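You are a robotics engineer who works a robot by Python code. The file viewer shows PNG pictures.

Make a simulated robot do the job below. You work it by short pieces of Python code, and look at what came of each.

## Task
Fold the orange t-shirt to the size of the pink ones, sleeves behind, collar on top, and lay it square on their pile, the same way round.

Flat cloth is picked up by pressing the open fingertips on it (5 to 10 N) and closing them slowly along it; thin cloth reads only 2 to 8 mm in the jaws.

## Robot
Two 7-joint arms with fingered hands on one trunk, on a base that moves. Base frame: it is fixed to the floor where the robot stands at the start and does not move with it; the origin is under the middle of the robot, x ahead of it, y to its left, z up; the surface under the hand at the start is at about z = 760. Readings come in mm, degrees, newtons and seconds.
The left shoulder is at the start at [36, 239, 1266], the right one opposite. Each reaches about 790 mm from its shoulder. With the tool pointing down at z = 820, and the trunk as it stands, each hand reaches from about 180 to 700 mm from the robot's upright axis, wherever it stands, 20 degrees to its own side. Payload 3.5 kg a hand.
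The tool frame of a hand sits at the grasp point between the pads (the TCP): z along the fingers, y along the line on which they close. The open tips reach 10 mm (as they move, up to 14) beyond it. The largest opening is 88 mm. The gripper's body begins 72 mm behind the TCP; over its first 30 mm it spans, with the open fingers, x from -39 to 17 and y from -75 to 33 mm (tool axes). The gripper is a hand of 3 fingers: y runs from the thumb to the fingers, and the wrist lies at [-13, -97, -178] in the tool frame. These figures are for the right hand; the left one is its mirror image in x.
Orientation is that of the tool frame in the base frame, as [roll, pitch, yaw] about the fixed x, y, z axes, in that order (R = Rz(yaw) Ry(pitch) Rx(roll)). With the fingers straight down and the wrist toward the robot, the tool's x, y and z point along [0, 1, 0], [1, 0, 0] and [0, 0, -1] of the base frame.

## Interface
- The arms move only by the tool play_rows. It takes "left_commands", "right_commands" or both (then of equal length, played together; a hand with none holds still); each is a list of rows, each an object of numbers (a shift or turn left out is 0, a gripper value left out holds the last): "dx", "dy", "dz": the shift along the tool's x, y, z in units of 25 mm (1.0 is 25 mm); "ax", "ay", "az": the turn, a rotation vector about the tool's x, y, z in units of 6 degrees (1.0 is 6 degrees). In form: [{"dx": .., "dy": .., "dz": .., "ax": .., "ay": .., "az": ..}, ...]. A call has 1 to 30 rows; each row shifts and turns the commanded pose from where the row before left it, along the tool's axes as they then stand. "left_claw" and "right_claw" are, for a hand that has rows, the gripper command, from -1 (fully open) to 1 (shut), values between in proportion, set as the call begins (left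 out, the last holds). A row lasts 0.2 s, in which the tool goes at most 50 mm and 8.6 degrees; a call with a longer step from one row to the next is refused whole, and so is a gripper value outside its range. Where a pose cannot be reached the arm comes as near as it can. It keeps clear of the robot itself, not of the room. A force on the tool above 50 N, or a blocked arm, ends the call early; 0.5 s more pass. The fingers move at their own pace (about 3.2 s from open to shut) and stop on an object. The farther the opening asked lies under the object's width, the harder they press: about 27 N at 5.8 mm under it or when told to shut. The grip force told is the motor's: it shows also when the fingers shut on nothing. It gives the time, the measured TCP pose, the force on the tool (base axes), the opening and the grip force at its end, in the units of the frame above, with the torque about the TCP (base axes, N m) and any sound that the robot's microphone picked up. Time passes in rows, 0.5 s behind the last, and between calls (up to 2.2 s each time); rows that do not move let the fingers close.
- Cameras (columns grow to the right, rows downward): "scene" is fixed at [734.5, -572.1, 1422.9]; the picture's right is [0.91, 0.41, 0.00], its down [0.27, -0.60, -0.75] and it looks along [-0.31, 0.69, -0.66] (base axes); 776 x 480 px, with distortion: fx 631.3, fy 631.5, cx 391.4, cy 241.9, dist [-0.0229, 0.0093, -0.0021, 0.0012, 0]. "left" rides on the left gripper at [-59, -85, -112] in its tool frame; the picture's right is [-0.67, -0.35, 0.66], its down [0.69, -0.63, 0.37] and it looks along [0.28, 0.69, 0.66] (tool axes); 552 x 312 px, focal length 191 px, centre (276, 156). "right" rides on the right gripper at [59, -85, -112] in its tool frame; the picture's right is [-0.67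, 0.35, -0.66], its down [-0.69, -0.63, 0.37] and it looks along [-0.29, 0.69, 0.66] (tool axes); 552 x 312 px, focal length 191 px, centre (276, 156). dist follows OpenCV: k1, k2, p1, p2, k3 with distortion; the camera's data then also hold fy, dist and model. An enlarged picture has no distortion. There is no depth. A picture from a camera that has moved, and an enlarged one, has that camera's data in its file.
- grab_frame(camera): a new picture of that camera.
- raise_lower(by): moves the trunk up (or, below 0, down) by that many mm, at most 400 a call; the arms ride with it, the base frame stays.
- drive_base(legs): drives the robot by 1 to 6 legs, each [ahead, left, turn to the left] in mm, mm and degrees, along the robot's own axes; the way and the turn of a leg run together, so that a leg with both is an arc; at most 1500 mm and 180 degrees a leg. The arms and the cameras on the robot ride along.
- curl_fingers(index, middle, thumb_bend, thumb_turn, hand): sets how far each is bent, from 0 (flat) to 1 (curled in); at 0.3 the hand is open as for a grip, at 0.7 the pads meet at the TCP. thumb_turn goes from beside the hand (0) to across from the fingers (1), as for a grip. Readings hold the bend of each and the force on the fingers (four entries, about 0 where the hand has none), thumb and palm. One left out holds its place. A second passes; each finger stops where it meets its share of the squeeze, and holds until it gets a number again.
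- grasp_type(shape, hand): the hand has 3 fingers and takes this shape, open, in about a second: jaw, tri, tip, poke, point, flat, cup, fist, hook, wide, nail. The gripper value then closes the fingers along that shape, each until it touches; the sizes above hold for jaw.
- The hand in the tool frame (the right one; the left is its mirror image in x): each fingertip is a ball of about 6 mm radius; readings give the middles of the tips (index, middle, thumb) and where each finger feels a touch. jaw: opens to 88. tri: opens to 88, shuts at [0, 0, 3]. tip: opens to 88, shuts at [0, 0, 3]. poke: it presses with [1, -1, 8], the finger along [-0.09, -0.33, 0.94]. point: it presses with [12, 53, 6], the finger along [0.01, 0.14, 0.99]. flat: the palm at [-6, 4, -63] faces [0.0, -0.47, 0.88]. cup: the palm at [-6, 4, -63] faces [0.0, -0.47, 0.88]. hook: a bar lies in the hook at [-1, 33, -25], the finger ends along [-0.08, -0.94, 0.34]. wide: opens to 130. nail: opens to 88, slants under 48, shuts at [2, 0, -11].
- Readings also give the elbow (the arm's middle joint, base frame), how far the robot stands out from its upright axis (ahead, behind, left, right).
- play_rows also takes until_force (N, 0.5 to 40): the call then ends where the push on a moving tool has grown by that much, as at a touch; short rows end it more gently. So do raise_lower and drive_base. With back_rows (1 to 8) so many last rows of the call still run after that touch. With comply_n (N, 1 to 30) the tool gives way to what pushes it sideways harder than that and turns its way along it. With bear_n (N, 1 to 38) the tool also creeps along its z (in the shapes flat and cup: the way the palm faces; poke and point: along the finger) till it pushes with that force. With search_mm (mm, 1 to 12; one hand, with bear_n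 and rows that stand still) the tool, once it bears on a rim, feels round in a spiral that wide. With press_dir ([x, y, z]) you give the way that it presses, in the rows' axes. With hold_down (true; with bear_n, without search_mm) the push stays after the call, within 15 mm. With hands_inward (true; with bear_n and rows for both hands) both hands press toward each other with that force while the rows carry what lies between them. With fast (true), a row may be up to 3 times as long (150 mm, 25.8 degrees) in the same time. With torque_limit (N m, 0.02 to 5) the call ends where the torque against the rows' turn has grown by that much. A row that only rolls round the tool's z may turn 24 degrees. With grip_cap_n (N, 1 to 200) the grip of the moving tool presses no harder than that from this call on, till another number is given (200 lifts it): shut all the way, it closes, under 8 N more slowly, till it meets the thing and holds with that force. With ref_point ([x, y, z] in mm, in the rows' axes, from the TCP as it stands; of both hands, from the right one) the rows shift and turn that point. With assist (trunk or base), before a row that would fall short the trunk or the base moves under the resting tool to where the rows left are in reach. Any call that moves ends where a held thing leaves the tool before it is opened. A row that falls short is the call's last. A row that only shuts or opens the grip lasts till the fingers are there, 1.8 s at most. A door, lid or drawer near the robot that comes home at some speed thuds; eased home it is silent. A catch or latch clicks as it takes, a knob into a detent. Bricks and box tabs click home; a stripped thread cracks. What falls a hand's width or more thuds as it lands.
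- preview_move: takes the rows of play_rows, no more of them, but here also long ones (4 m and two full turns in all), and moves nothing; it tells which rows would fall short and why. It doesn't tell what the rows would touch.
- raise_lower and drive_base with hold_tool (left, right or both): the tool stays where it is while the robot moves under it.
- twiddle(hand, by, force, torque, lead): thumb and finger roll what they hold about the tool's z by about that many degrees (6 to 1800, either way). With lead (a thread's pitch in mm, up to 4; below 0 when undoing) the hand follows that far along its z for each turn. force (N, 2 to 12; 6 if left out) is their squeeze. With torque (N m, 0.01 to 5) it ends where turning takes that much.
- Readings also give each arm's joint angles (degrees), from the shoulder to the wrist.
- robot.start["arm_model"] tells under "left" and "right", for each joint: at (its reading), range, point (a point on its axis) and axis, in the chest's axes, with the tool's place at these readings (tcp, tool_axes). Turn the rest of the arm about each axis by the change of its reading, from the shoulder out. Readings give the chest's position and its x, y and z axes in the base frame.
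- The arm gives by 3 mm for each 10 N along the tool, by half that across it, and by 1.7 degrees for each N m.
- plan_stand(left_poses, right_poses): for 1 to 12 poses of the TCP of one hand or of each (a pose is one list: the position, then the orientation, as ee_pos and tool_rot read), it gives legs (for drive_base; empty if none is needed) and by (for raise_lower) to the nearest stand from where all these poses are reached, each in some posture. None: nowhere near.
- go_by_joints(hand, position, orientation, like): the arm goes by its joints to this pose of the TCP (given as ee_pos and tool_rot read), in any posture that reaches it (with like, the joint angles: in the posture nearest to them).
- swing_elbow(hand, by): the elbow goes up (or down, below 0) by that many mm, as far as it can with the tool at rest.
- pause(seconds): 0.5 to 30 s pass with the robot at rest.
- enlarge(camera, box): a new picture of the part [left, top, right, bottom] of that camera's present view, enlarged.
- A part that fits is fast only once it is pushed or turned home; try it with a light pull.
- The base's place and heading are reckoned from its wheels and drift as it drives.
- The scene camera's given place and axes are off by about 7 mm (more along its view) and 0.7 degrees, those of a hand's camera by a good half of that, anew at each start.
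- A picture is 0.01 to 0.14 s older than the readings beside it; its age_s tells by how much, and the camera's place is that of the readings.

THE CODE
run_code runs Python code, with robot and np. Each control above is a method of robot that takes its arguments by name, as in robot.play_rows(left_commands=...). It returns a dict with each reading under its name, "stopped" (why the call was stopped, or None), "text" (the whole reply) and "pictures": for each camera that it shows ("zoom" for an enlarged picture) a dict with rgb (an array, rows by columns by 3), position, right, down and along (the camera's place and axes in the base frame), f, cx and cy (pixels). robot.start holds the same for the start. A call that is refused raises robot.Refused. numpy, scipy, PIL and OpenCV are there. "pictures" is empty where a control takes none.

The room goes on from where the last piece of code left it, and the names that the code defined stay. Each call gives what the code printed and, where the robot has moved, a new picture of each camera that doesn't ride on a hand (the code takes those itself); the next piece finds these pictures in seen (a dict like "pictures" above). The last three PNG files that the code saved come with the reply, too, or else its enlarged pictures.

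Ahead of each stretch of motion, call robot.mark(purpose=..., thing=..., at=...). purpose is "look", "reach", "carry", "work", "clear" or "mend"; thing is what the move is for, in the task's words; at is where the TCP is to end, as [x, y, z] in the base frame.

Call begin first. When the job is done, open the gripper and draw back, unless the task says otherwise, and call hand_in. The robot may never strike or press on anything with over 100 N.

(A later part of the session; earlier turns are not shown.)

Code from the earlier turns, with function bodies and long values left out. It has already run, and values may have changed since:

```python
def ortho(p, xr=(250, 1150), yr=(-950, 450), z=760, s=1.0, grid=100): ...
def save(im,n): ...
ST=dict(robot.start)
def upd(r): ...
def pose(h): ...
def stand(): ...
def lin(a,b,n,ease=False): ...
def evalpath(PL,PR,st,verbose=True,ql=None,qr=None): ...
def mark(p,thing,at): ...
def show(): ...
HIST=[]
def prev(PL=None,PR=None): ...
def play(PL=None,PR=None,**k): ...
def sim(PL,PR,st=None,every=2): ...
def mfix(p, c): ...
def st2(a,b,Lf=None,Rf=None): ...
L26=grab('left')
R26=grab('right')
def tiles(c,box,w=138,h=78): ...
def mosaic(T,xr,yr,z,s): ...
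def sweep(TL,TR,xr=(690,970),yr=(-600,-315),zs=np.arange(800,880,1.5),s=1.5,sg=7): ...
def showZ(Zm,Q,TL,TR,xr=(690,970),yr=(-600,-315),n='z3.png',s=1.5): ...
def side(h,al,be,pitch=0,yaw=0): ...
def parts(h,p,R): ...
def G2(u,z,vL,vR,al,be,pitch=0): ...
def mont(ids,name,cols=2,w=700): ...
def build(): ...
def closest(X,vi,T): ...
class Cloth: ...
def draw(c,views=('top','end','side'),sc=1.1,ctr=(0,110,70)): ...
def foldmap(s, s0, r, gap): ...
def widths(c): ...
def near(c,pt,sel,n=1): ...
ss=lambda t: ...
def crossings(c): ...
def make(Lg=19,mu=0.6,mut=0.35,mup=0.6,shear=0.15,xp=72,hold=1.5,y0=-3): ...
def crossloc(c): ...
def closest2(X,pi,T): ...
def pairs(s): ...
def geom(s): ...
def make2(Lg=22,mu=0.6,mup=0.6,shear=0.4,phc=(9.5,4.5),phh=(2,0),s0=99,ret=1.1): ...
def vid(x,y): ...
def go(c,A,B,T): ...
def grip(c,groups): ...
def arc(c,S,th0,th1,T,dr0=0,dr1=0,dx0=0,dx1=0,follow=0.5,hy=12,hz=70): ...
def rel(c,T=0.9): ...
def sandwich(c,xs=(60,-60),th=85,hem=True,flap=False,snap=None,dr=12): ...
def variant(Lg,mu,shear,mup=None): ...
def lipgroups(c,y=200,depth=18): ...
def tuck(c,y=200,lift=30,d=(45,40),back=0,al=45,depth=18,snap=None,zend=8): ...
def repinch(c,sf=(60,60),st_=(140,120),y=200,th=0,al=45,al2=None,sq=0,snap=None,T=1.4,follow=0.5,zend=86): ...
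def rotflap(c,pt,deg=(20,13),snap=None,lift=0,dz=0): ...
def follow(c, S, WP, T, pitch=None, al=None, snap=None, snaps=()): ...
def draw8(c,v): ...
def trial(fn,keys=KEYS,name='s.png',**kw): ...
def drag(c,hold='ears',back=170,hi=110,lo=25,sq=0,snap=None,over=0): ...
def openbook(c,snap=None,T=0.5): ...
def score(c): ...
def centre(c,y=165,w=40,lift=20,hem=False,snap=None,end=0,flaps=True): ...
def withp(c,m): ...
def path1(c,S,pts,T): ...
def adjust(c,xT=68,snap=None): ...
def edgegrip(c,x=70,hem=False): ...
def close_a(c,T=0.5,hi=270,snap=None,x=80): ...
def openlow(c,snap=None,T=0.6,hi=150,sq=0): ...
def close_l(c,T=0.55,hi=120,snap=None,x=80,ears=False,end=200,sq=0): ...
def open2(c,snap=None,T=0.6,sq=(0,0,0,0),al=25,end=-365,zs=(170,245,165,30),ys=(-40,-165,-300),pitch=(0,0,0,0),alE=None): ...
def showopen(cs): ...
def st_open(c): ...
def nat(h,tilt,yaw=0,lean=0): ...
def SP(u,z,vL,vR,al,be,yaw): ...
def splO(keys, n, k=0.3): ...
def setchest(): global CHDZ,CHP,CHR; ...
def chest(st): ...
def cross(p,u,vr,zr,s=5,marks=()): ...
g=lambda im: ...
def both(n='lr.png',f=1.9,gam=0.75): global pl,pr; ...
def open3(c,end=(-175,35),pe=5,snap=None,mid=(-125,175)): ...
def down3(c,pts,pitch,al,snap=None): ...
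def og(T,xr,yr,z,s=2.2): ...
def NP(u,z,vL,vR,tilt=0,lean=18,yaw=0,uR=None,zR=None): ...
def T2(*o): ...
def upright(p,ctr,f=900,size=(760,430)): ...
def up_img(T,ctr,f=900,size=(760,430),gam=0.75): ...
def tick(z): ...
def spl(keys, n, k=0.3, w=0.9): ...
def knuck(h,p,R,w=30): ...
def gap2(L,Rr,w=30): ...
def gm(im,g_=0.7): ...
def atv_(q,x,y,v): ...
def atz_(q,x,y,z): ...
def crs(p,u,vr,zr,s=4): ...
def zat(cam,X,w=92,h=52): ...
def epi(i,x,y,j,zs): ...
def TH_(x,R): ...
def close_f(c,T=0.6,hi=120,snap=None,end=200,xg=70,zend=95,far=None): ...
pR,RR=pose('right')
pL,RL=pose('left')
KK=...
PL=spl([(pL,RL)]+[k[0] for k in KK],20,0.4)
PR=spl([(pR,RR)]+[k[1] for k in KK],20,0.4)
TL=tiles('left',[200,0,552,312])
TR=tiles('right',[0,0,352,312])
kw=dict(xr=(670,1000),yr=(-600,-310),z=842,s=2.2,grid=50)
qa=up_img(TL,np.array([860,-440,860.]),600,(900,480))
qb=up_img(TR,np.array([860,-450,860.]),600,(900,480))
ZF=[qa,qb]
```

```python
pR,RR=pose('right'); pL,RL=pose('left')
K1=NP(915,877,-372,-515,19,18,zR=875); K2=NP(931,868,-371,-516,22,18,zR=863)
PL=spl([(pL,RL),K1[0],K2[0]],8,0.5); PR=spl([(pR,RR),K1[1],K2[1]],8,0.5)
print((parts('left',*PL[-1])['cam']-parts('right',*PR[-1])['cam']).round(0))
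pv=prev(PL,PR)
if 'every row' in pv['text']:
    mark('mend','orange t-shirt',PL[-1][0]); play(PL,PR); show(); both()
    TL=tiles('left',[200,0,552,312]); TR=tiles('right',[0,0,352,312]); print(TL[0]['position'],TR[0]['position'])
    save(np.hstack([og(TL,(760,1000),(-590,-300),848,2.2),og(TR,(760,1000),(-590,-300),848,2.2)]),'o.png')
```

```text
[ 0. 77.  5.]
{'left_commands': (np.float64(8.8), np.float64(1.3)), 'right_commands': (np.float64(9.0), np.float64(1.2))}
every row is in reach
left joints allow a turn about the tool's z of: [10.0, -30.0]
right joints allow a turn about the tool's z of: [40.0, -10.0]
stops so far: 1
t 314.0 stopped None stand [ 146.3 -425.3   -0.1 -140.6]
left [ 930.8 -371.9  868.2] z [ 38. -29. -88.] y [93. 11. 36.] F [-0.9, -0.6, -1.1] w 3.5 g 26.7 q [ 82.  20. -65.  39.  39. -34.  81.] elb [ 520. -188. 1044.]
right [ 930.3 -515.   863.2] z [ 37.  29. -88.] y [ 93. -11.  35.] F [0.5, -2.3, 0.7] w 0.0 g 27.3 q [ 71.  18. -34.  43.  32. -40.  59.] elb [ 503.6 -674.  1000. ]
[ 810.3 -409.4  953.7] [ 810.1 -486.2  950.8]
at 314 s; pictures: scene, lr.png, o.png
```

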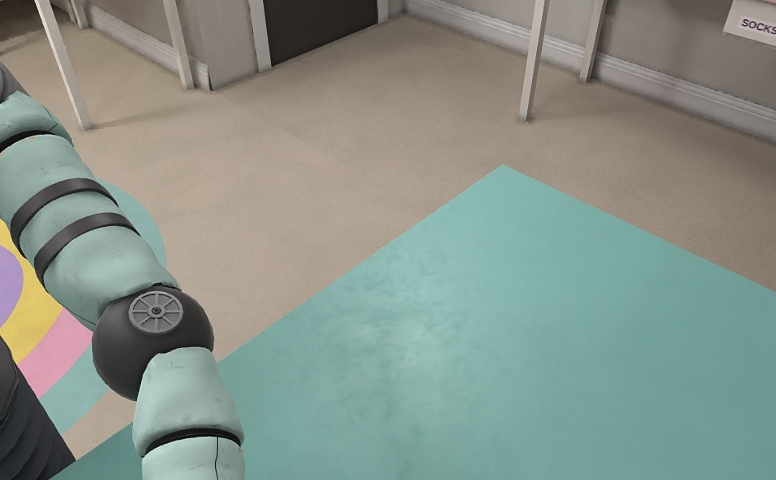

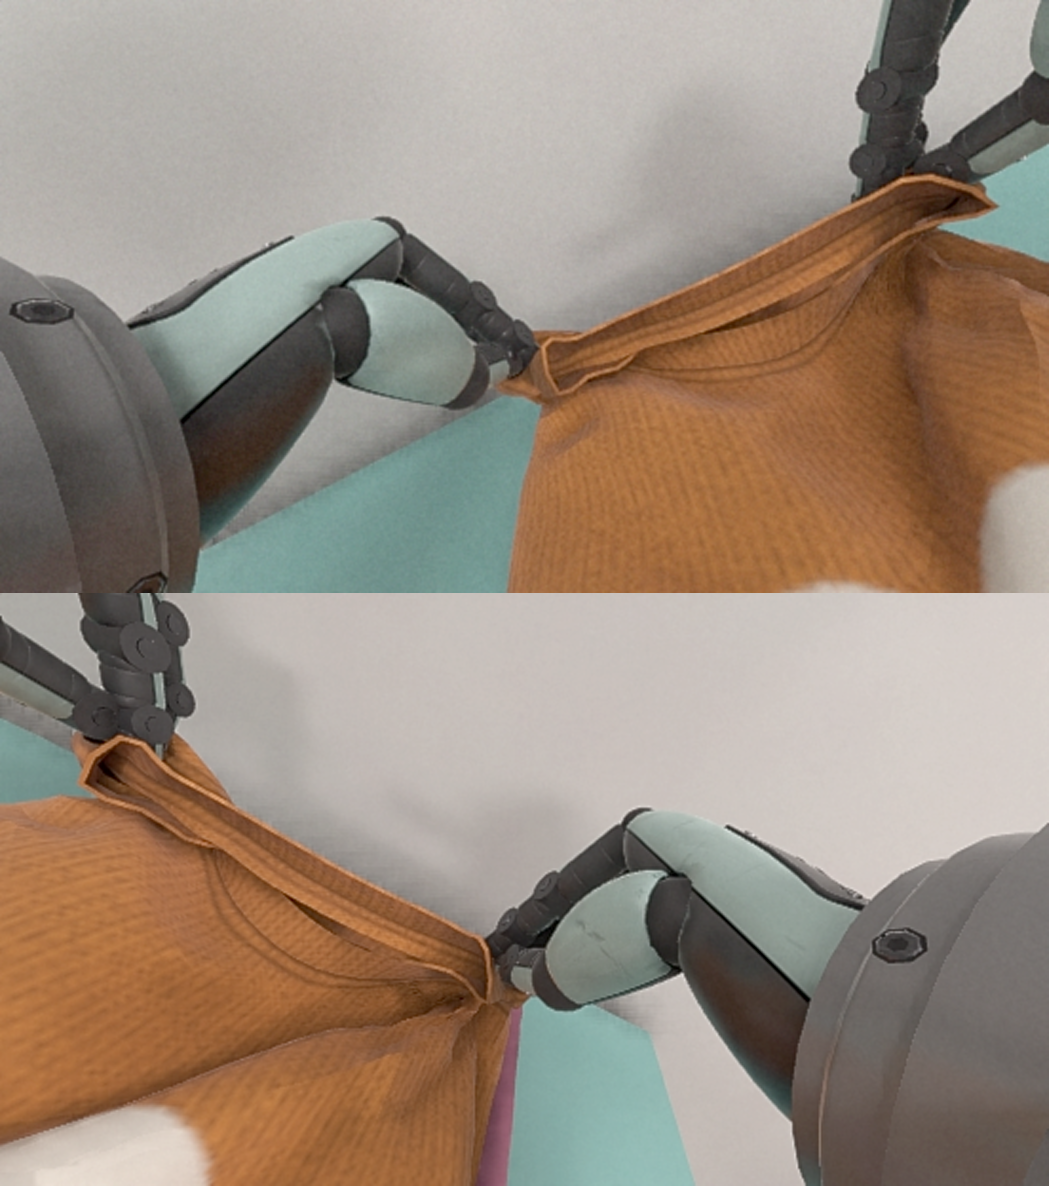

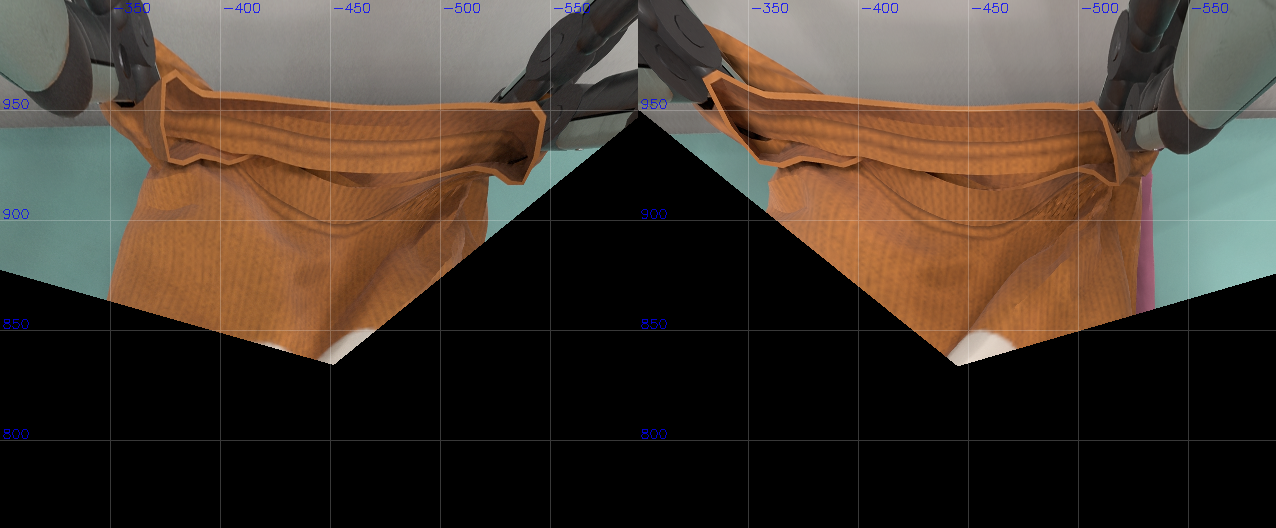

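```python
pR,RR=pose('right'); pL,RL=pose('left')
S1=NP(933,865,-370,-527,23,18,zR=859)
AL=lin((pL,RL),S1[0],3,True); AR=lin((pR,RR),S1[1],3,True)
S2=NP(943,869,-370,-527,27,18,zR=863); S3=NP(948,905,-370,-527,30,18); S4=NP(860,945,-365,-530,14,15)
BL=lin(S1[0],S2[0],4)+[S2[0]]+spl([S2[0],S3[0],S4[0]],10,0.3); BR=lin(S1[1],S2[1],4)+[S2[1]]+spl([S2[1],S3[1],S4[1]],10,0.3)
print([(parts('left',*l)['cam']-parts('right',*r_)['cam'])[1].round(0) for l,r_ in zip(BL,BR)]); print([x[0].round(0).tolist() for x in BL])
pv=prev(AL+BL,AR+BR)
```

```text
[np.float64(87.0), np.float64(85.0), np.float64(84.0), np.float64(83.0), np.float64(83.0), np.float64(81.0), np.float64(80.0), np.float64(79.0), np.float64(81.0), np.float64(83.0), np.float64(86.0), np.float64(89.0), np.float64(92.0), np.float64(94.0), np.float64(97.0)]
[[936.0, -370.0, 866.0], [938.0, -370.0, 867.0], [940.0, -370.0, 868.0], [943.0, -370.0, 869.0], [943.0, -370.0, 869.0], [946.0, -370.0, 882.0], [948.0, -370.0, 896.0], [948.0, -370.0, 907.0], [945.0, -370.0, 916.0], [937.0, -369.0, 925.0], [926.0, -369.0, 932.0], [911.0, -368.0, 938.0], [894.0, -367.0, 942.0], [877.0, -366.0, 944.0], [860.0, -365.0, 945.0]]
{'left_commands': (np.float64(17.8), np.float64(2.5)), 'right_commands': (np.float64(18.1), np.float64(2.6))}
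every row is in reach
at 314 s; pictures: scene
```

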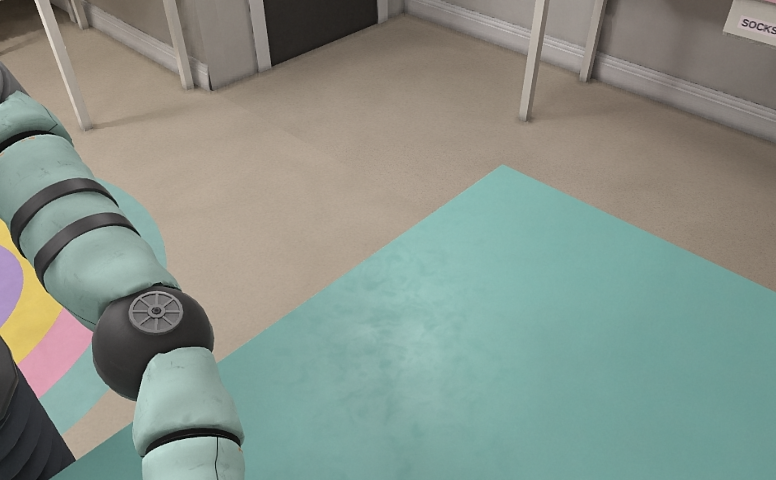

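```python
mark('mend','orange t-shirt',S1[1][0]); play(AL,AR); show()
play(BL[:5]+[BL[4]],BR[:5]+[BR[4]],left_claw=0.45,right_claw=0.45); show(); both()
```

```text
left joints allow a turn about the tool's z of: [10.0, -30.0]
right joints allow a turn about the tool's z of: [40.0, -10.0]
stops so far: 1
t 315.1 stopped None stand [ 146.3 -425.3   -0.1 -140.6]
left [ 933.7 -370.1  865.1] z [ 39. -28. -88.] y [92. 12. 37.] F [-2.4, -1.2, -0.8] w 3.5 g 27.1 q [ 82.  20. -65.  37.  37. -33.  82.] elb [ 519.1 -191.5 1041. ]
right [ 933.3 -527.8  858.6] z [ 39.  29. -87.] y [ 92. -12.  37.] F [-1.1, 0.9, 0.3] w 0.0 g 26.9 q [ 70.  19. -34.  43.  30. -37.  59.] elb [ 501.4 -680.1  996. ]
left joints allow a turn about the tool's z of: [20.0, -20.0]
right joints allow a turn about the tool's z of: [40.0, -10.0]
stops so far: 1
t 316.5 stopped None stand [ 146.3 -425.3   -0.1 -140.6]
left [ 942.9 -369.9  868.9] z [ 45. -27. -85.] y [89. 15. 43.] F [-1.2, 0.7, -0.4] w 25.0 g 0.0 q [ 81.  18. -64.  34.  27. -30.  89.] elb [ 518.3 -201.3 1038. ]
right [ 943.1 -527.3  862.9] z [ 45.  27. -85.] y [ 89. -14.  43.] F [-0.9, -0.9, -0.5] w 26.9 g 0.0 q [ 70.  18. -33.  40.  22. -32.  62.] elb [ 502.8 -672.1  997. ]
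at 317 s; pictures: scene, lr.png
```

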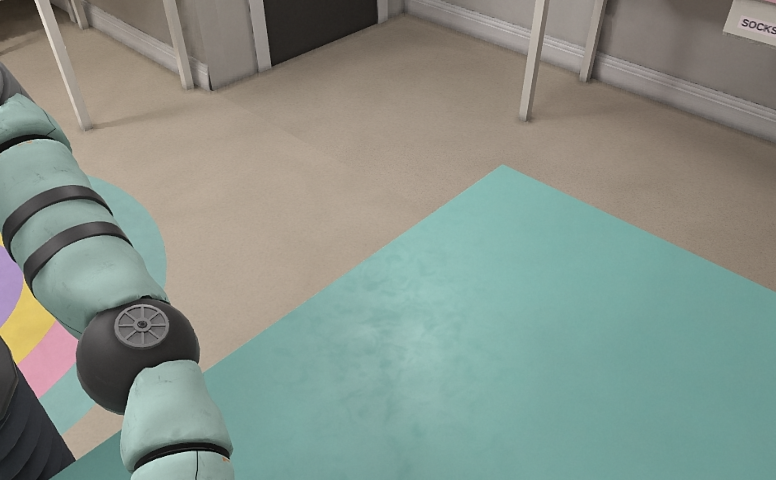

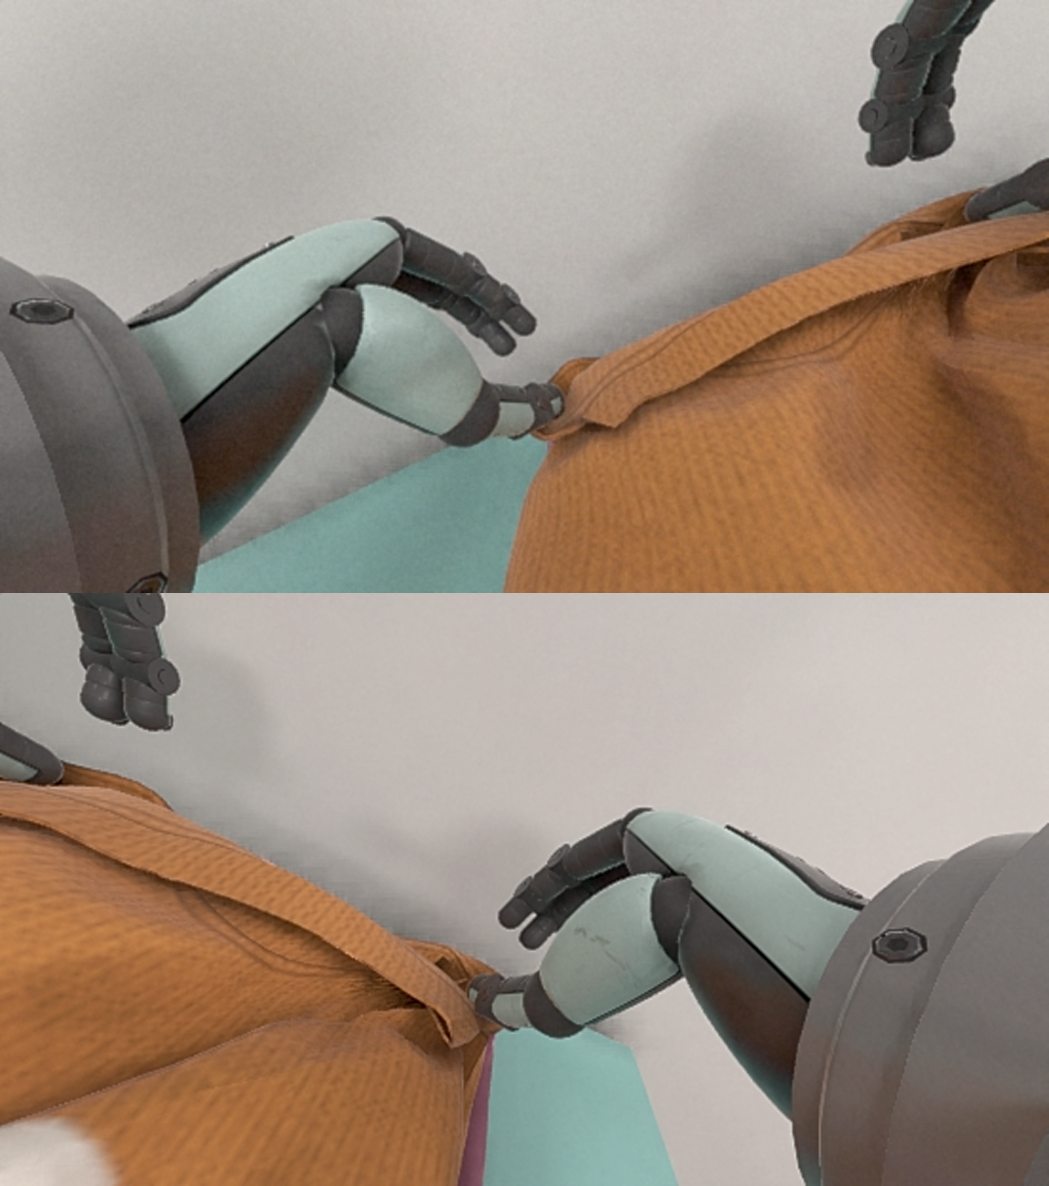

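```python
pR,RR=pose('right'); pL,RL=pose('left')
S4=NP(835,940,-368,-527,8,14)
BL=spl([(pL,RL),S3[0],S4[0]],10,0.3); BR=spl([(pR,RR),S3[1],S4[1]],10,0.3)
pv=prev(BL,BR)
if 'every row' in pv['text']:
    mark('mend','orange t-shirt',S4[0][0]); play(BL,BR); show(); both()
    TL=tiles('left',[200,0,552,312]); TR=tiles('right',[0,0,352,312]); print(TL[0]['position'],TR[0]['position'])
    save(np.hstack([og(TL,(700,1000),(-590,-300),848,2.2),og(TR,(700,1000),(-590,-300),848,2.2)]),'o.png')
```

```text
{'left_commands': (np.float64(22.0), np.float64(3.2)), 'right_commands': (np.float64(22.2), np.float64(3.3))}
every row is in reach
left joints allow a turn about the tool's z of: [80.0, -70.0]
right joints allow a turn about the tool's z of: [80.0, -80.0]
stops so far: 1
t 319.6 stopped None stand [ 146.3 -425.3   -0.1 -139.8]
left [ 834.6 -367.2  940.6] z [ 14. -24. -96.] y [99.  3. 14.] F [-0.9, 0.8, -1.7] w 25.0 g 0.1 q [ 85.  39. -64.  77.  66. -67.  87.] elb [ 516.  -101.4 1092. ]
right [ 833.3 -526.5  940.2] z [ 14.  24. -96.] y [99. -4. 14.] F [0.9, -1.6, 0.4] w 26.9 g 0.0 q [ 66.  30. -29.  80.  56. -85.  71.] elb [ 491.3 -738.8  998. ]
[ 733.9 -404.3 1049. ] [ 733.2 -498.1 1050.5]
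at 320 s; pictures: scene, lr.png, o.png
```

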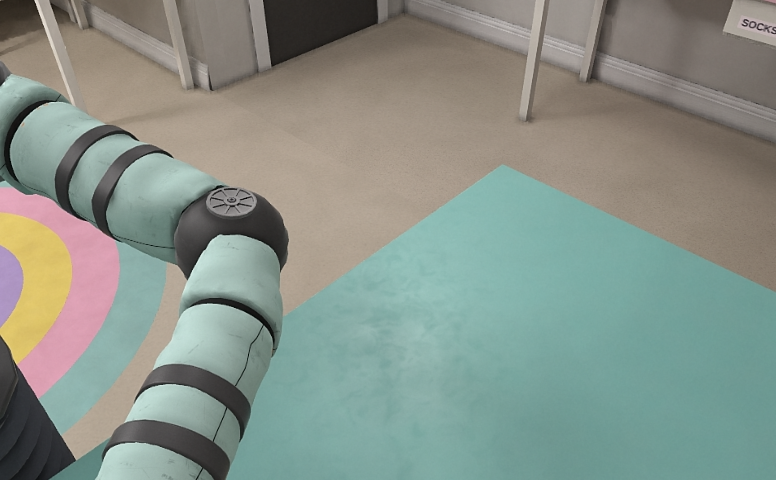

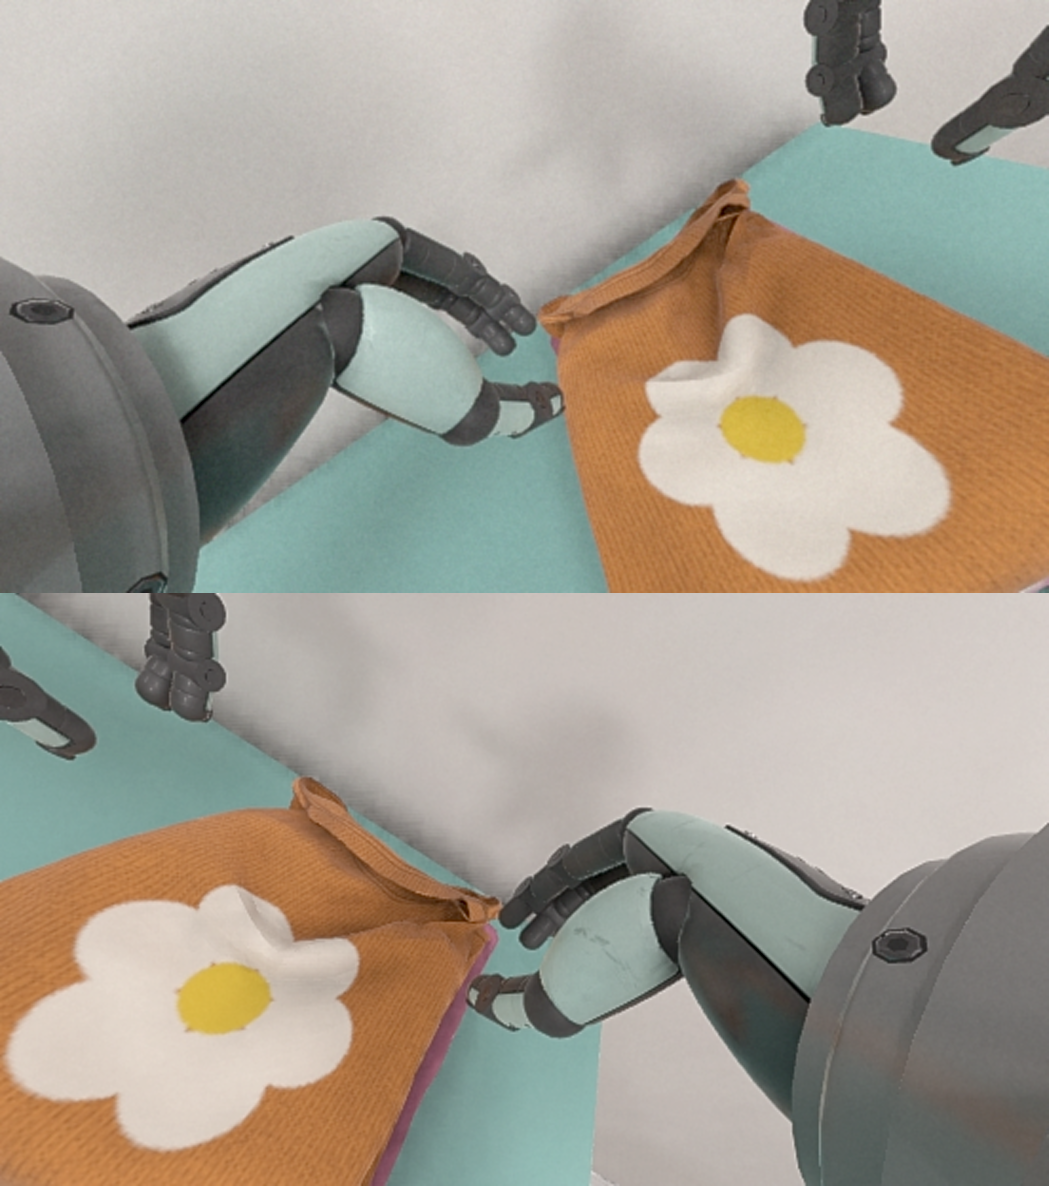

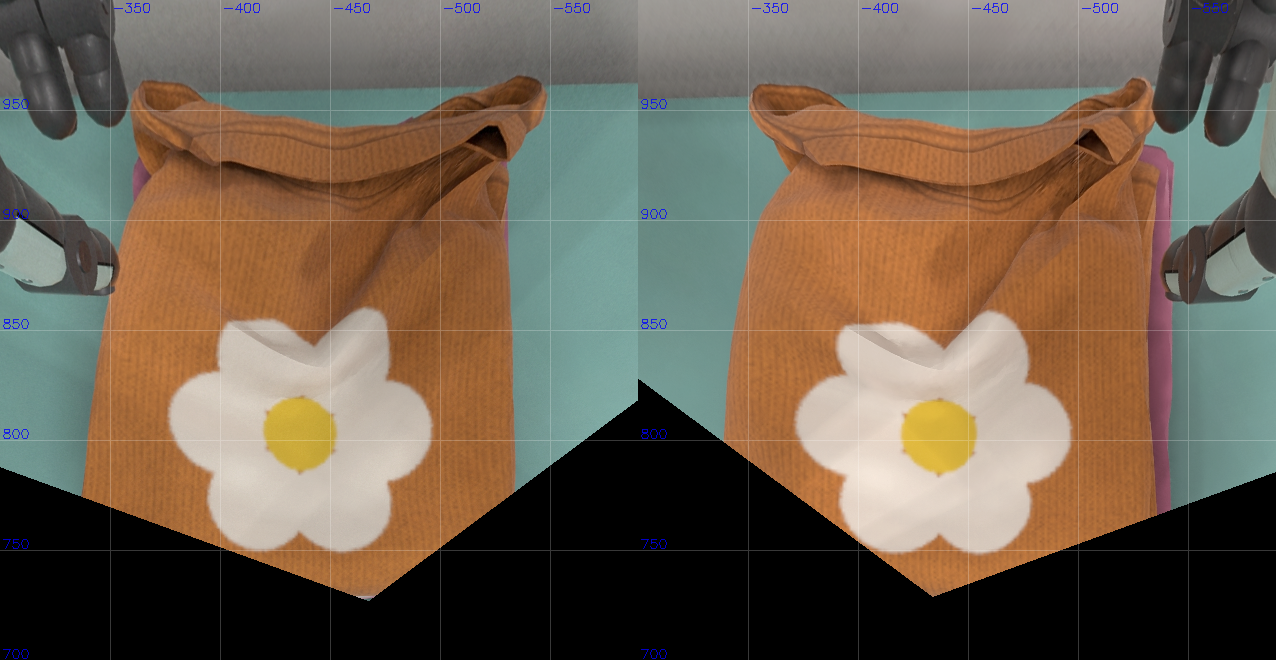

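```python
TL320,TR320=TL,TR
qa=up_img(TL,np.array([915,-443,858.]),1300,(1100,420)); qb=up_img(TR,np.array([915,-447,858.]),1300,(1100,420))
ZF=[qa,qb]; save(np.vstack([tick(q) for q in ZF]),'u.png')
res=sweep(TL,TR,xr=(720,980),yr=(-570,-320),zs=np.arange(820,890,1.0)); Zm,Q=res
print('v   ',list(range(-350,-541,-15)))
for u in range(950,740,-10):
    r_=int((980-u)*1.5); print(u,' '.join('%4d'%Zm[r_,int((-320-v)*1.5)] for v in range(-350,-541,-15)))
```

```text
v    [-350, -365, -380, -395, -410, -425, -440, -455, -470, -485, -500, -515, -530]
950  871  888  880  856  857  857  856  857  855  852  851  856  849
940  871  848  859  859  867  866  866  865  848  850  860  861  849
930  859  871  874  889  870  871  873  875  853  880  869  865  876
920  868  873  874  834  822  880  868  884  844  848  849  850  840
910  871  874  871  870  833  888  869  889  845  849  850  847  842
900  873  886  871  871  873  869  869  861  846  849  852  846  844
890  861  865  864  866  850  876  875  862  851  849  854  858  821
880  865  861  862  828  865  864  885  846  852  889  859  858  837
870  877  862  862  836  837  863  853  851  856  861  859  857  836
860  845  845  836  860  845  861  853  852  856  862  857  857  856
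850  886  858  859  860  860  859  854  854  861  852  856  857  841
840  888  863  866  866  866  865  856  854  849  850  854  855  838
830  846  861  852  865  867  869  856  856  846  850  852  853  837
820  846  853  853  856  846  846  847  845  847  850  849  834  836
810  846  860  858  854  850  848  847  845  847  849  848  826  836
800  821  859  859  859  850  849  845  845  850  846  847  825  836
790  852  858  859  860  850  850  845  846  845  845  847  825  827
780  852  855  858  854  850  852  846  846  846  846  847  826  828
770  855  883  820  854  855  854  848  846  846  847  848  827  820
760  860  866  820  830  858  846  848  845  847  849  849  837  826
750  877  820  822  837  852  844  848  850  848  869  854  840  829
at 320 s; pictures: u.png
```

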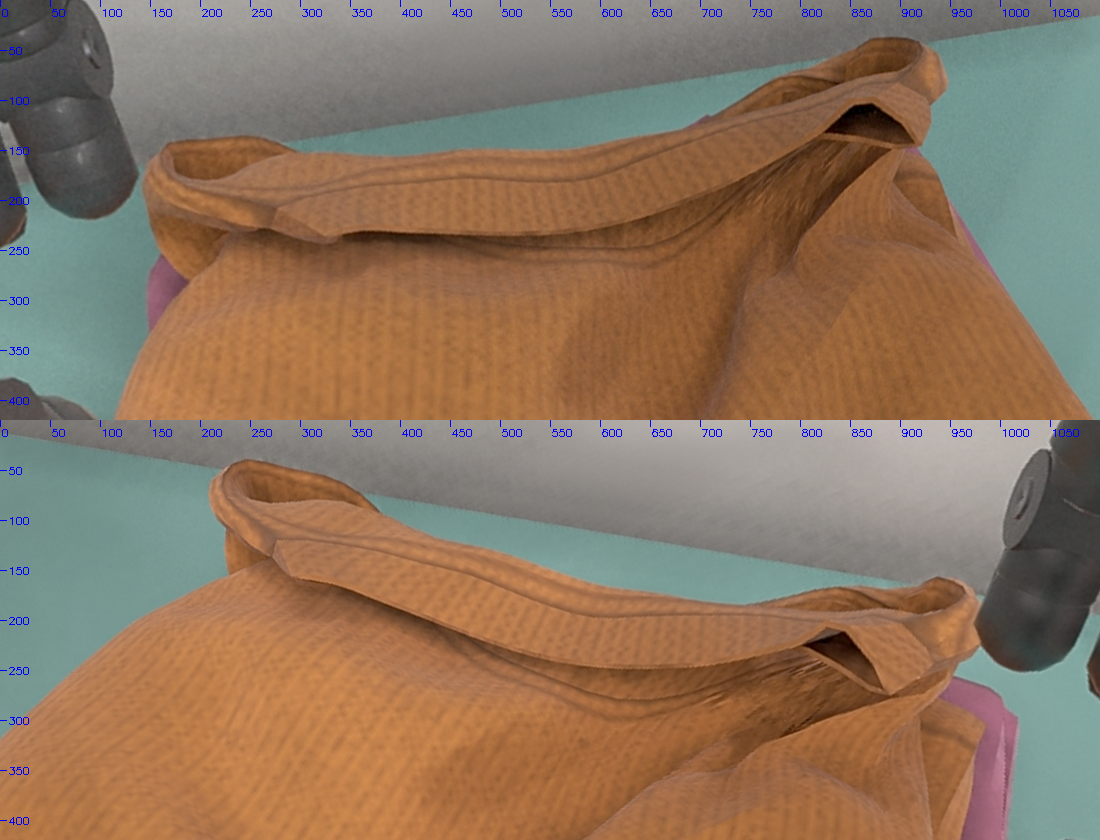

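```python
for n_,o in dict(earL=((0,335,240),(1,297,158)),earR=((0,918,145),(1,892,273)),seamL=((0,275,212),(1,275,130)),cornL=((0,170,148),(1,228,48)),cornR=((0,918,45),(1,958,163)),neck=((0,640,263),(1,628,298)),holeTop=((0,868,104),(1,838,210)),holeL=((0,820,137),(1,800,226))).items():
    print(n_,*T2(*o))
def curve_tri(pa,pb_pts):
    # point in view 0 against a polyline in view 1
    pb=np.array(pb_pts,float); tt=np.linspace(0,len(pb)-1,300); cand=np.c_[np.interp(tt,range(len(pb)),pb[:,0]),np.interp(tt,range(len(pb)),pb[:,1])]
    o=[T2((0,*pa),(1,*c_)) for c_ in cand]; return min(o,key=lambda x:sum(x[1]))
edge=[(297,158),(350,170),(400,187),(450,207),(500,228),(550,243),(600,247),(700,245),(750,235),(800,217)]
for pa in[(400,232),(480,233),(560,233),(650,216),(750,172)]: print(pa,curve_tri(pa,edge))
for (tl,uu,zz) in [(30,965,862),(35,965,862),(40,965,862),(40,975,860),(45,975,860),(45,985,858)]:
    L,R_=NP(uu,zz,-388,-505,tl,30); print(tl,uu,zz,end=' '); evalpath([L],[R_],stand(),True,ST['left_joint angles'],ST['right_joint angles']); print('    ',{k:v.round(0).tolist() for k,v in parts('left',*L).items()},parts('right',*R_)['cam'].round(0))
```

```text
earL [ 899.5 -399.6  875. ] [0.1, 0.1]
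earR [ 903.7 -515.6  871.9] [0.3, 0.3]
seamL [ 911.3 -389.2  871. ] [1.2, 1.2]
cornL [ 929.4 -370.6  874.7] [1.2, 1.2]
cornR [ 927.9 -524.4  878.3] [0.9, 0.9]
neck [ 917.8 -464.1  833. ] [0.5, 0.5]
holeTop [ 905.6 -503.7  883.3] [0.3, 0.3]
holeL [ 910.8 -497.6  871.6] [0.1, 0.1]
(400, 232) (array([ 883.6, -410.8,  891.4]), [0.0, 0.0])
(480, 233) (array([ 898.4, -426.1,  872.2]), [0.0, 0.0])
(560, 233) (array([ 892.6, -440.1,  875.2]), [0.0, 0.0])
(650, 216) (array([ 865.4, -448. ,  905.7]), [0.0, 0.0])
(750, 172) (array([ 913.3, -484.8,  861.9]), [0.0, 0.0])
30 965 862 L [ 84   7 -70  11  12  -9 108] 13.2 elb [ 513 -257 1037] | R [ 81  11 -49  11  33  -6  64] 4.1 elb [ 518 -613 1036] gap 25
     {'cam': [835.0, -412.0, 939.0], 'camback': [808.0, -416.0, 950.0], 'wrist': [792.0, -324.0, 947.0], 'thumbroot': [881.0, -375.0, 885.0]} [ 835. -481.  939.]
35 965 862 L [ 83   6 -69  11 -18 -13 139] 11.6 elb [ 510 -260 1030] | R [ 78   5   7  13 -21  -4  60] 1.9 elb [ 514 -610 1025] gap 14
     {'cam': [831.0, -418.0, 929.0], 'camback': [803.0, -423.0, 937.0], 'wrist': [783.0, -332.0, 934.0], 'thumbroot': [879.0, -379.0, 878.0]} [ 831. -475.  929.]
40 965 862 L [ 83   5 -80  11 -24 -20 159] 11.7 elb [ 507 -264 1024] | R [ 80  10 -69  14 -40 -16 162] 1.4 elb [ 512 -610 1021] gap 1
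     {'cam': [828.0, -424.0, 918.0], 'camback': [800.0, -430.0, 925.0], 'wrist': [776.0, -340.0, 920.0], 'thumbroot': [877.0, -382.0, 872.0]} [ 828. -469.  918.]
40 975 860 L [ 83   6 -76  11 -27 -19 157] 21.5 elb [ 507 -263 1025] | R [ 81  10 -72  12 -40 -15 165] 11.1 elb [ 512 -606 1023] gap 1
     {'cam': [838.0, -424.0, 916.0], 'camback': [810.0, -430.0, 923.0], 'wrist': [786.0, -340.0, 918.0], 'thumbroot': [887.0, -382.0, 870.0]} [ 838. -469.  916.]
45 975 860 L [ 82   5 -77  12 -32 -25 165] 23.0 elb [ 504 -266 1019] | R [ 79   8 -65  12 -50 -22 170] 12.4 elb [ 509 -603 1016] gap -13
     {'cam': [836.0, -430.0, 906.0], 'camback': [807.0, -437.0, 911.0], 'wrist': [781.0, -348.0, 903.0], 'thumbroot': [887.0, -386.0, 863.0]} [ 836. -463.  906.]
45 985 858 L [ 82   5 -72  11 -36 -24 164] 32.6 elb [ 505 -265 1020] | R [ 80   9 -69  12 -46 -21 170] 22.1 elb [ 509 -603 1018] gap -13
     {'cam': [846.0, -430.0, 904.0], 'camback': [817.0, -437.0, 909.0], 'wrist': [791.0, -348.0, 901.0], 'thumbroot': [897.0, -386.0, 861.0]} [ 846. -463.  904.]
at 320 s; pictures: none, as the robot has not moved
```

```python
mark('mend','orange t-shirt',pose('left')[0])
for hh in('left','right'):
    r=upd(robot.grasp_type(shape='flat',hand=hh))
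show(); print(ST['left_fingertips'],ST['right_fingertips'],ST['left_bend']); both()
```

```text
t 321.4 stopped None stand [ 146.3 -425.3   -0.1 -139.8]
left [ 834.4 -367.2  940.6] z [ 14. -24. -96.] y [99.  3. 14.] F [-0.9, 0.8, -1.6] w 0.0 g 0.1 q [ 85.  39. -64.  77.  66. -67.  87.] elb [ 516.  -101.4 1092. ]
right [ 833.4 -526.5  940.3] z [ 14.  24. -96.] y [99. -4. 14.] F [0.9, -1.5, 0.4] w 80.7 g 0.0 q [ 66.  30. -29.  80.  56. -85.  71.] elb [ 491.3 -738.8  998. ]
[[-9.0, 78.0, -16.6], [8.6, 89.5, -15.7], [-33.5, 47.7, -40.3]] [[8.4, 77.1, -16.0], [-8.6, 86.9, -12.3], [40.5, 43.7, -38.9]] [0.02, 0.0, 0.7, 0.0]
at 321 s; pictures: scene, lr.png
```

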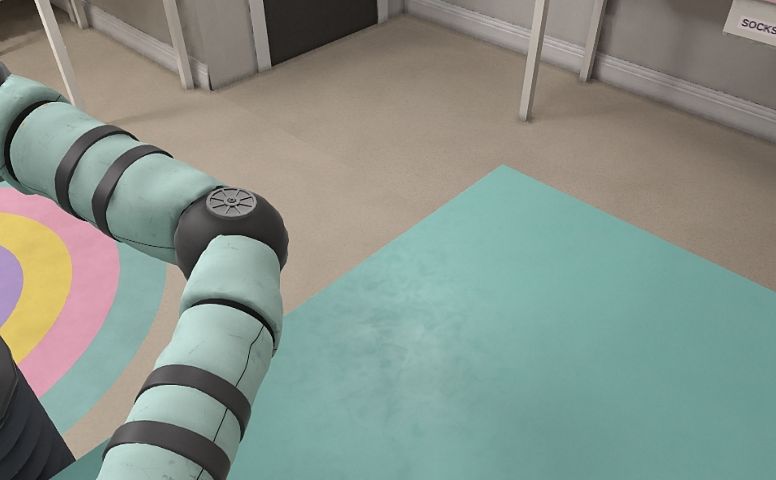

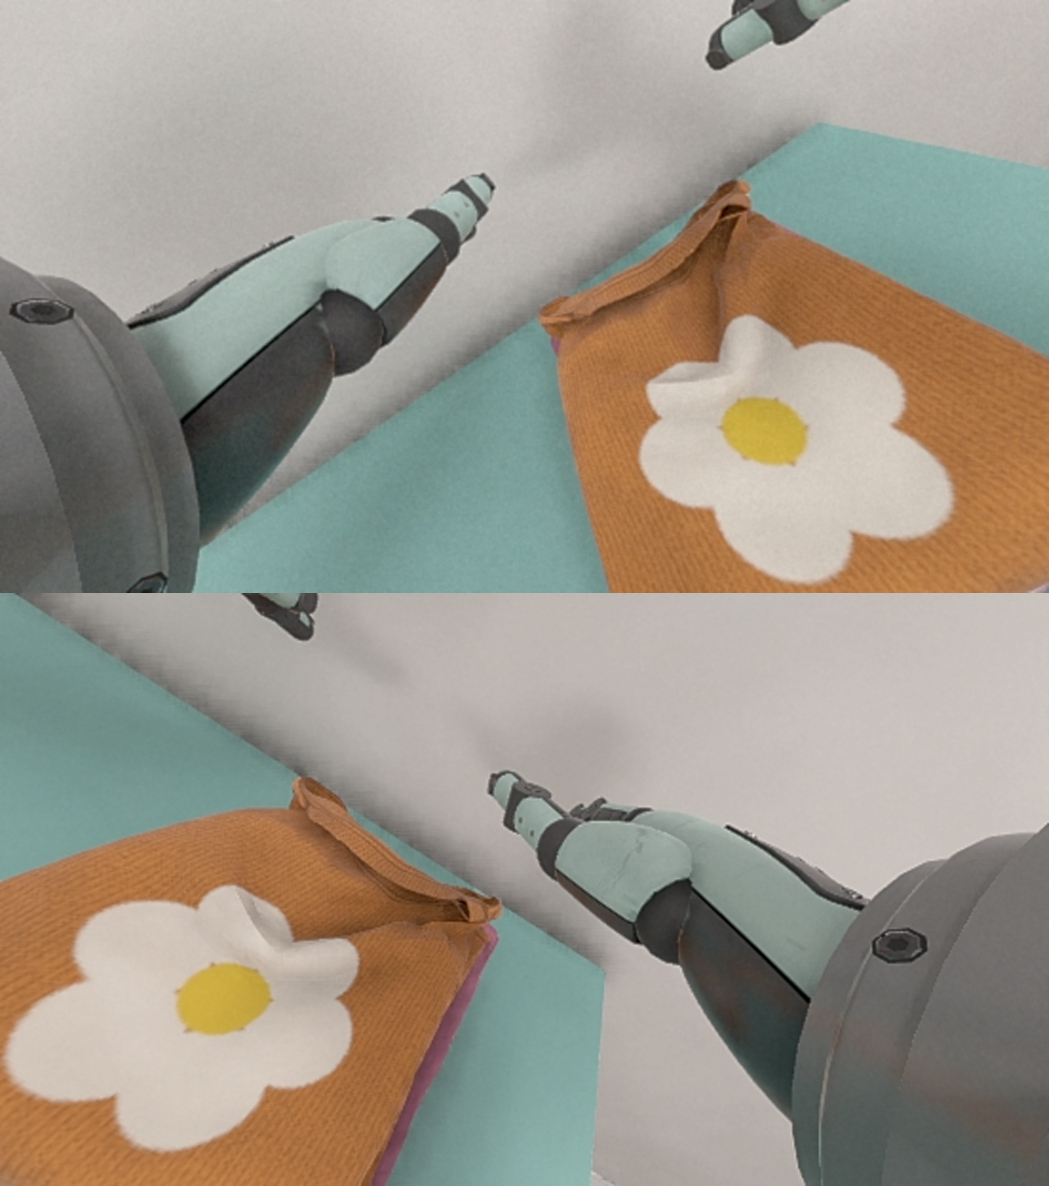

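```python
FT=np.array([0,83,-15.])
def FP(hh,x,tilt,yaw,lean):
    R=nat(hh,tilt,yaw,lean); return (np.array(x,float)-R@FT,R)
def tipsW(hh,pR_): return [(pR_[0]+pR_[1]@np.array(t)).round(0) for t in ST[hh+'_fingertips']]
pR,RR=pose('right'); pL,RL=pose('left')
aL=[(pL,RL),FP('left',[866,-408,892],-10,20,10),FP('left',[878,-409,869],-10,20,10)]
aR=[(pR,RR),FP('right',[866,-490,890],-10,20,10),FP('right',[880,-488,865],-10,20,10)]
bL=[aL[-1],FP('left',[902,-408,868],-10,20,10),FP('left',[932,-403,870],-7,19,10),FP('left',[954,-397,864],-2,17,10),FP('left',[968,-394,853],3,16,10)]
bR=[aR[-1],FP('right',[902,-488,863],-10,20,10),FP('right',[932,-494,866],-7,19,10),FP('right',[954,-500,860],-2,17,10),FP('right',[968,-503,850],3,16,10)]
AL=spl(aL,10,0.4); AR=spl(aR,10,0.4); BL=spl(bL,14,0.3); BR=spl(bR,14,0.3)
for l,r_ in list(zip(AL+BL,AR+BR))[1::3]: print(tipsW('left',l),tipsW('right',r_),(parts('left',*l)['cam']-parts('right',*r_)['cam'])[1].round(0))
pv=prev(AL+BL,AR+BR); sim(AL+BL,AR+BR,every=6)
```

```text
[array([ 888., -380.,  962.]), array([ 901., -363.,  959.]), array([ 855., -396.,  988.])] [array([ 886., -517.,  961.]), array([ 898., -532.,  954.]), array([ 850., -492.,  988.])] 99.0
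[array([ 866., -399.,  934.]), array([ 881., -384.,  929.]), array([ 833., -411.,  963.])] [array([ 865., -500.,  931.]), array([ 877., -513.,  924.]), array([ 827., -480.,  961.])] 109.0
[array([ 859., -414.,  895.]), array([ 875., -402.,  889.]), array([ 828., -424.,  928.])] [array([ 858., -484.,  891.]), array([ 872., -496.,  883.]), array([ 822., -469.,  925.])] 115.0
[array([ 877., -415.,  873.]), array([ 894., -403.,  867.]), array([ 847., -424.,  905.])] [array([ 878., -482.,  868.]), array([ 892., -494.,  860.]), array([ 842., -467.,  901.])] 112.0
[array([ 901., -413.,  872.]), array([ 918., -401.,  867.]), array([ 870., -423.,  905.])] [array([ 902., -483.,  867.]), array([ 916., -495.,  859.]), array([ 865., -468.,  900.])] 114.0
[array([ 927., -409.,  874.]), array([ 943., -396.,  869.]), array([ 895., -418.,  905.])] [array([ 927., -489.,  869.]), array([ 941., -501.,  862.]), array([ 889., -473.,  901.])] 121.0
[array([ 946., -404.,  868.]), array([ 962., -391.,  863.]), array([ 912., -414.,  896.])] [array([ 946., -494.,  863.]), array([ 960., -506.,  856.]), array([ 906., -477.,  892.])] 122.0
[array([ 958., -402.,  859.]), array([ 974., -388.,  855.]), array([ 923., -412.,  885.])] [array([ 957., -496.,  855.]), array([ 972., -509.,  849.]), array([ 917., -479.,  882.])] 122.0
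{'left_commands': (np.float64(12.7), np.float64(4.3)), 'right_commands': (np.float64(13.6), np.float64(4.4))}
every row is in reach
L [ 83  37 -62  73  87 -73  62] 0.0 elb [ 521 -107 1082] | R [ 66  30 -29  76  77 -94  54] 0.0 elb [ 496 -738  999] gap 68
L [ 83  27 -60  51  93 -72  41] 0.0 elb [ 527 -158 1065] | R [ 71  23 -30  55  77 -88  36] 0.0 elb [ 510 -698 1011] gap 69
L [ 87  17 -57  27  93 -62  25] 0.0 elb [ 530 -211 1072] | R [ 78  20 -30  36  73 -73  23] 0.0 elb [ 522 -668 1038] gap 78
L [ 88  10 -57  12  93 -46  12] 0.3 elb [ 523 -246 1064] | R [ 77  17 -31  29  68 -55  16] 0.0 elb [ 520 -657 1031] gap 78
at 321 s; pictures: scene
```

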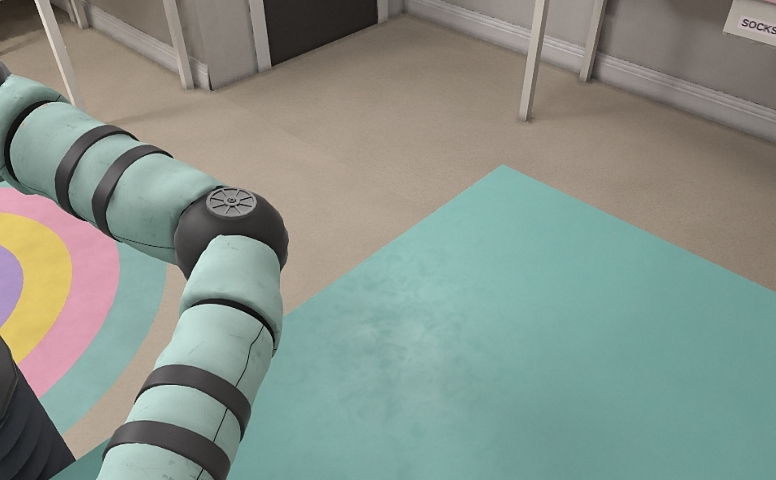

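```python
mark('mend','orange t-shirt',BL[-1][0]); play(AL,AR); show(); both()
print(tipsW('left',pose('left')),tipsW('right',pose('right')))
TL=tiles('left',[200,0,470,230]); TR=tiles('right',[80,0,352,230])
qa=up_img(TL,np.array([900,-450,865.]),1000,(1100,420)); qb=up_img(TR,np.array([900,-445,865.]),1000,(1100,420))
ZF=[qa,qb]; save(np.vstack([tick(q) for q in ZF]),'u.png')
```

```text
left joints allow a turn about the tool's z of: [40.0, -70.0]
right joints allow a turn about the tool's z of: [80.0, -40.0]
stops so far: 1
t 323.9 stopped None stand [ 146.3 -425.3   -0.1 -139.8]
left [ 799.  -380.3  868.4] z [-23. -10. -97.] y [ 91. -36. -18.] F [0.0, 1.1, -0.7] w 0.0 g 0.2 q [ 83.  30. -63.  59.  94. -71.  46.] elb [ 522.  -139.5 1071. ]
right [ 801.3 -516.9  864.5] z [-22.  10. -97.] y [ 92.  36. -17.] F [-0.7, -2.1, 0.6] w 0.0 g 0.1 q [ 69.  26. -31.  62.  78. -90.  41.] elb [ 500.3 -713.3 1005. ]
[array([ 871., -415.,  872.]), array([ 887., -403.,  866.]), array([ 840., -425.,  905.])] [array([ 877., -482.,  873.]), array([ 889., -495.,  863.]), array([ 843., -471.,  900.])]
at 324 s; pictures: scene, lr.png, u.png
```

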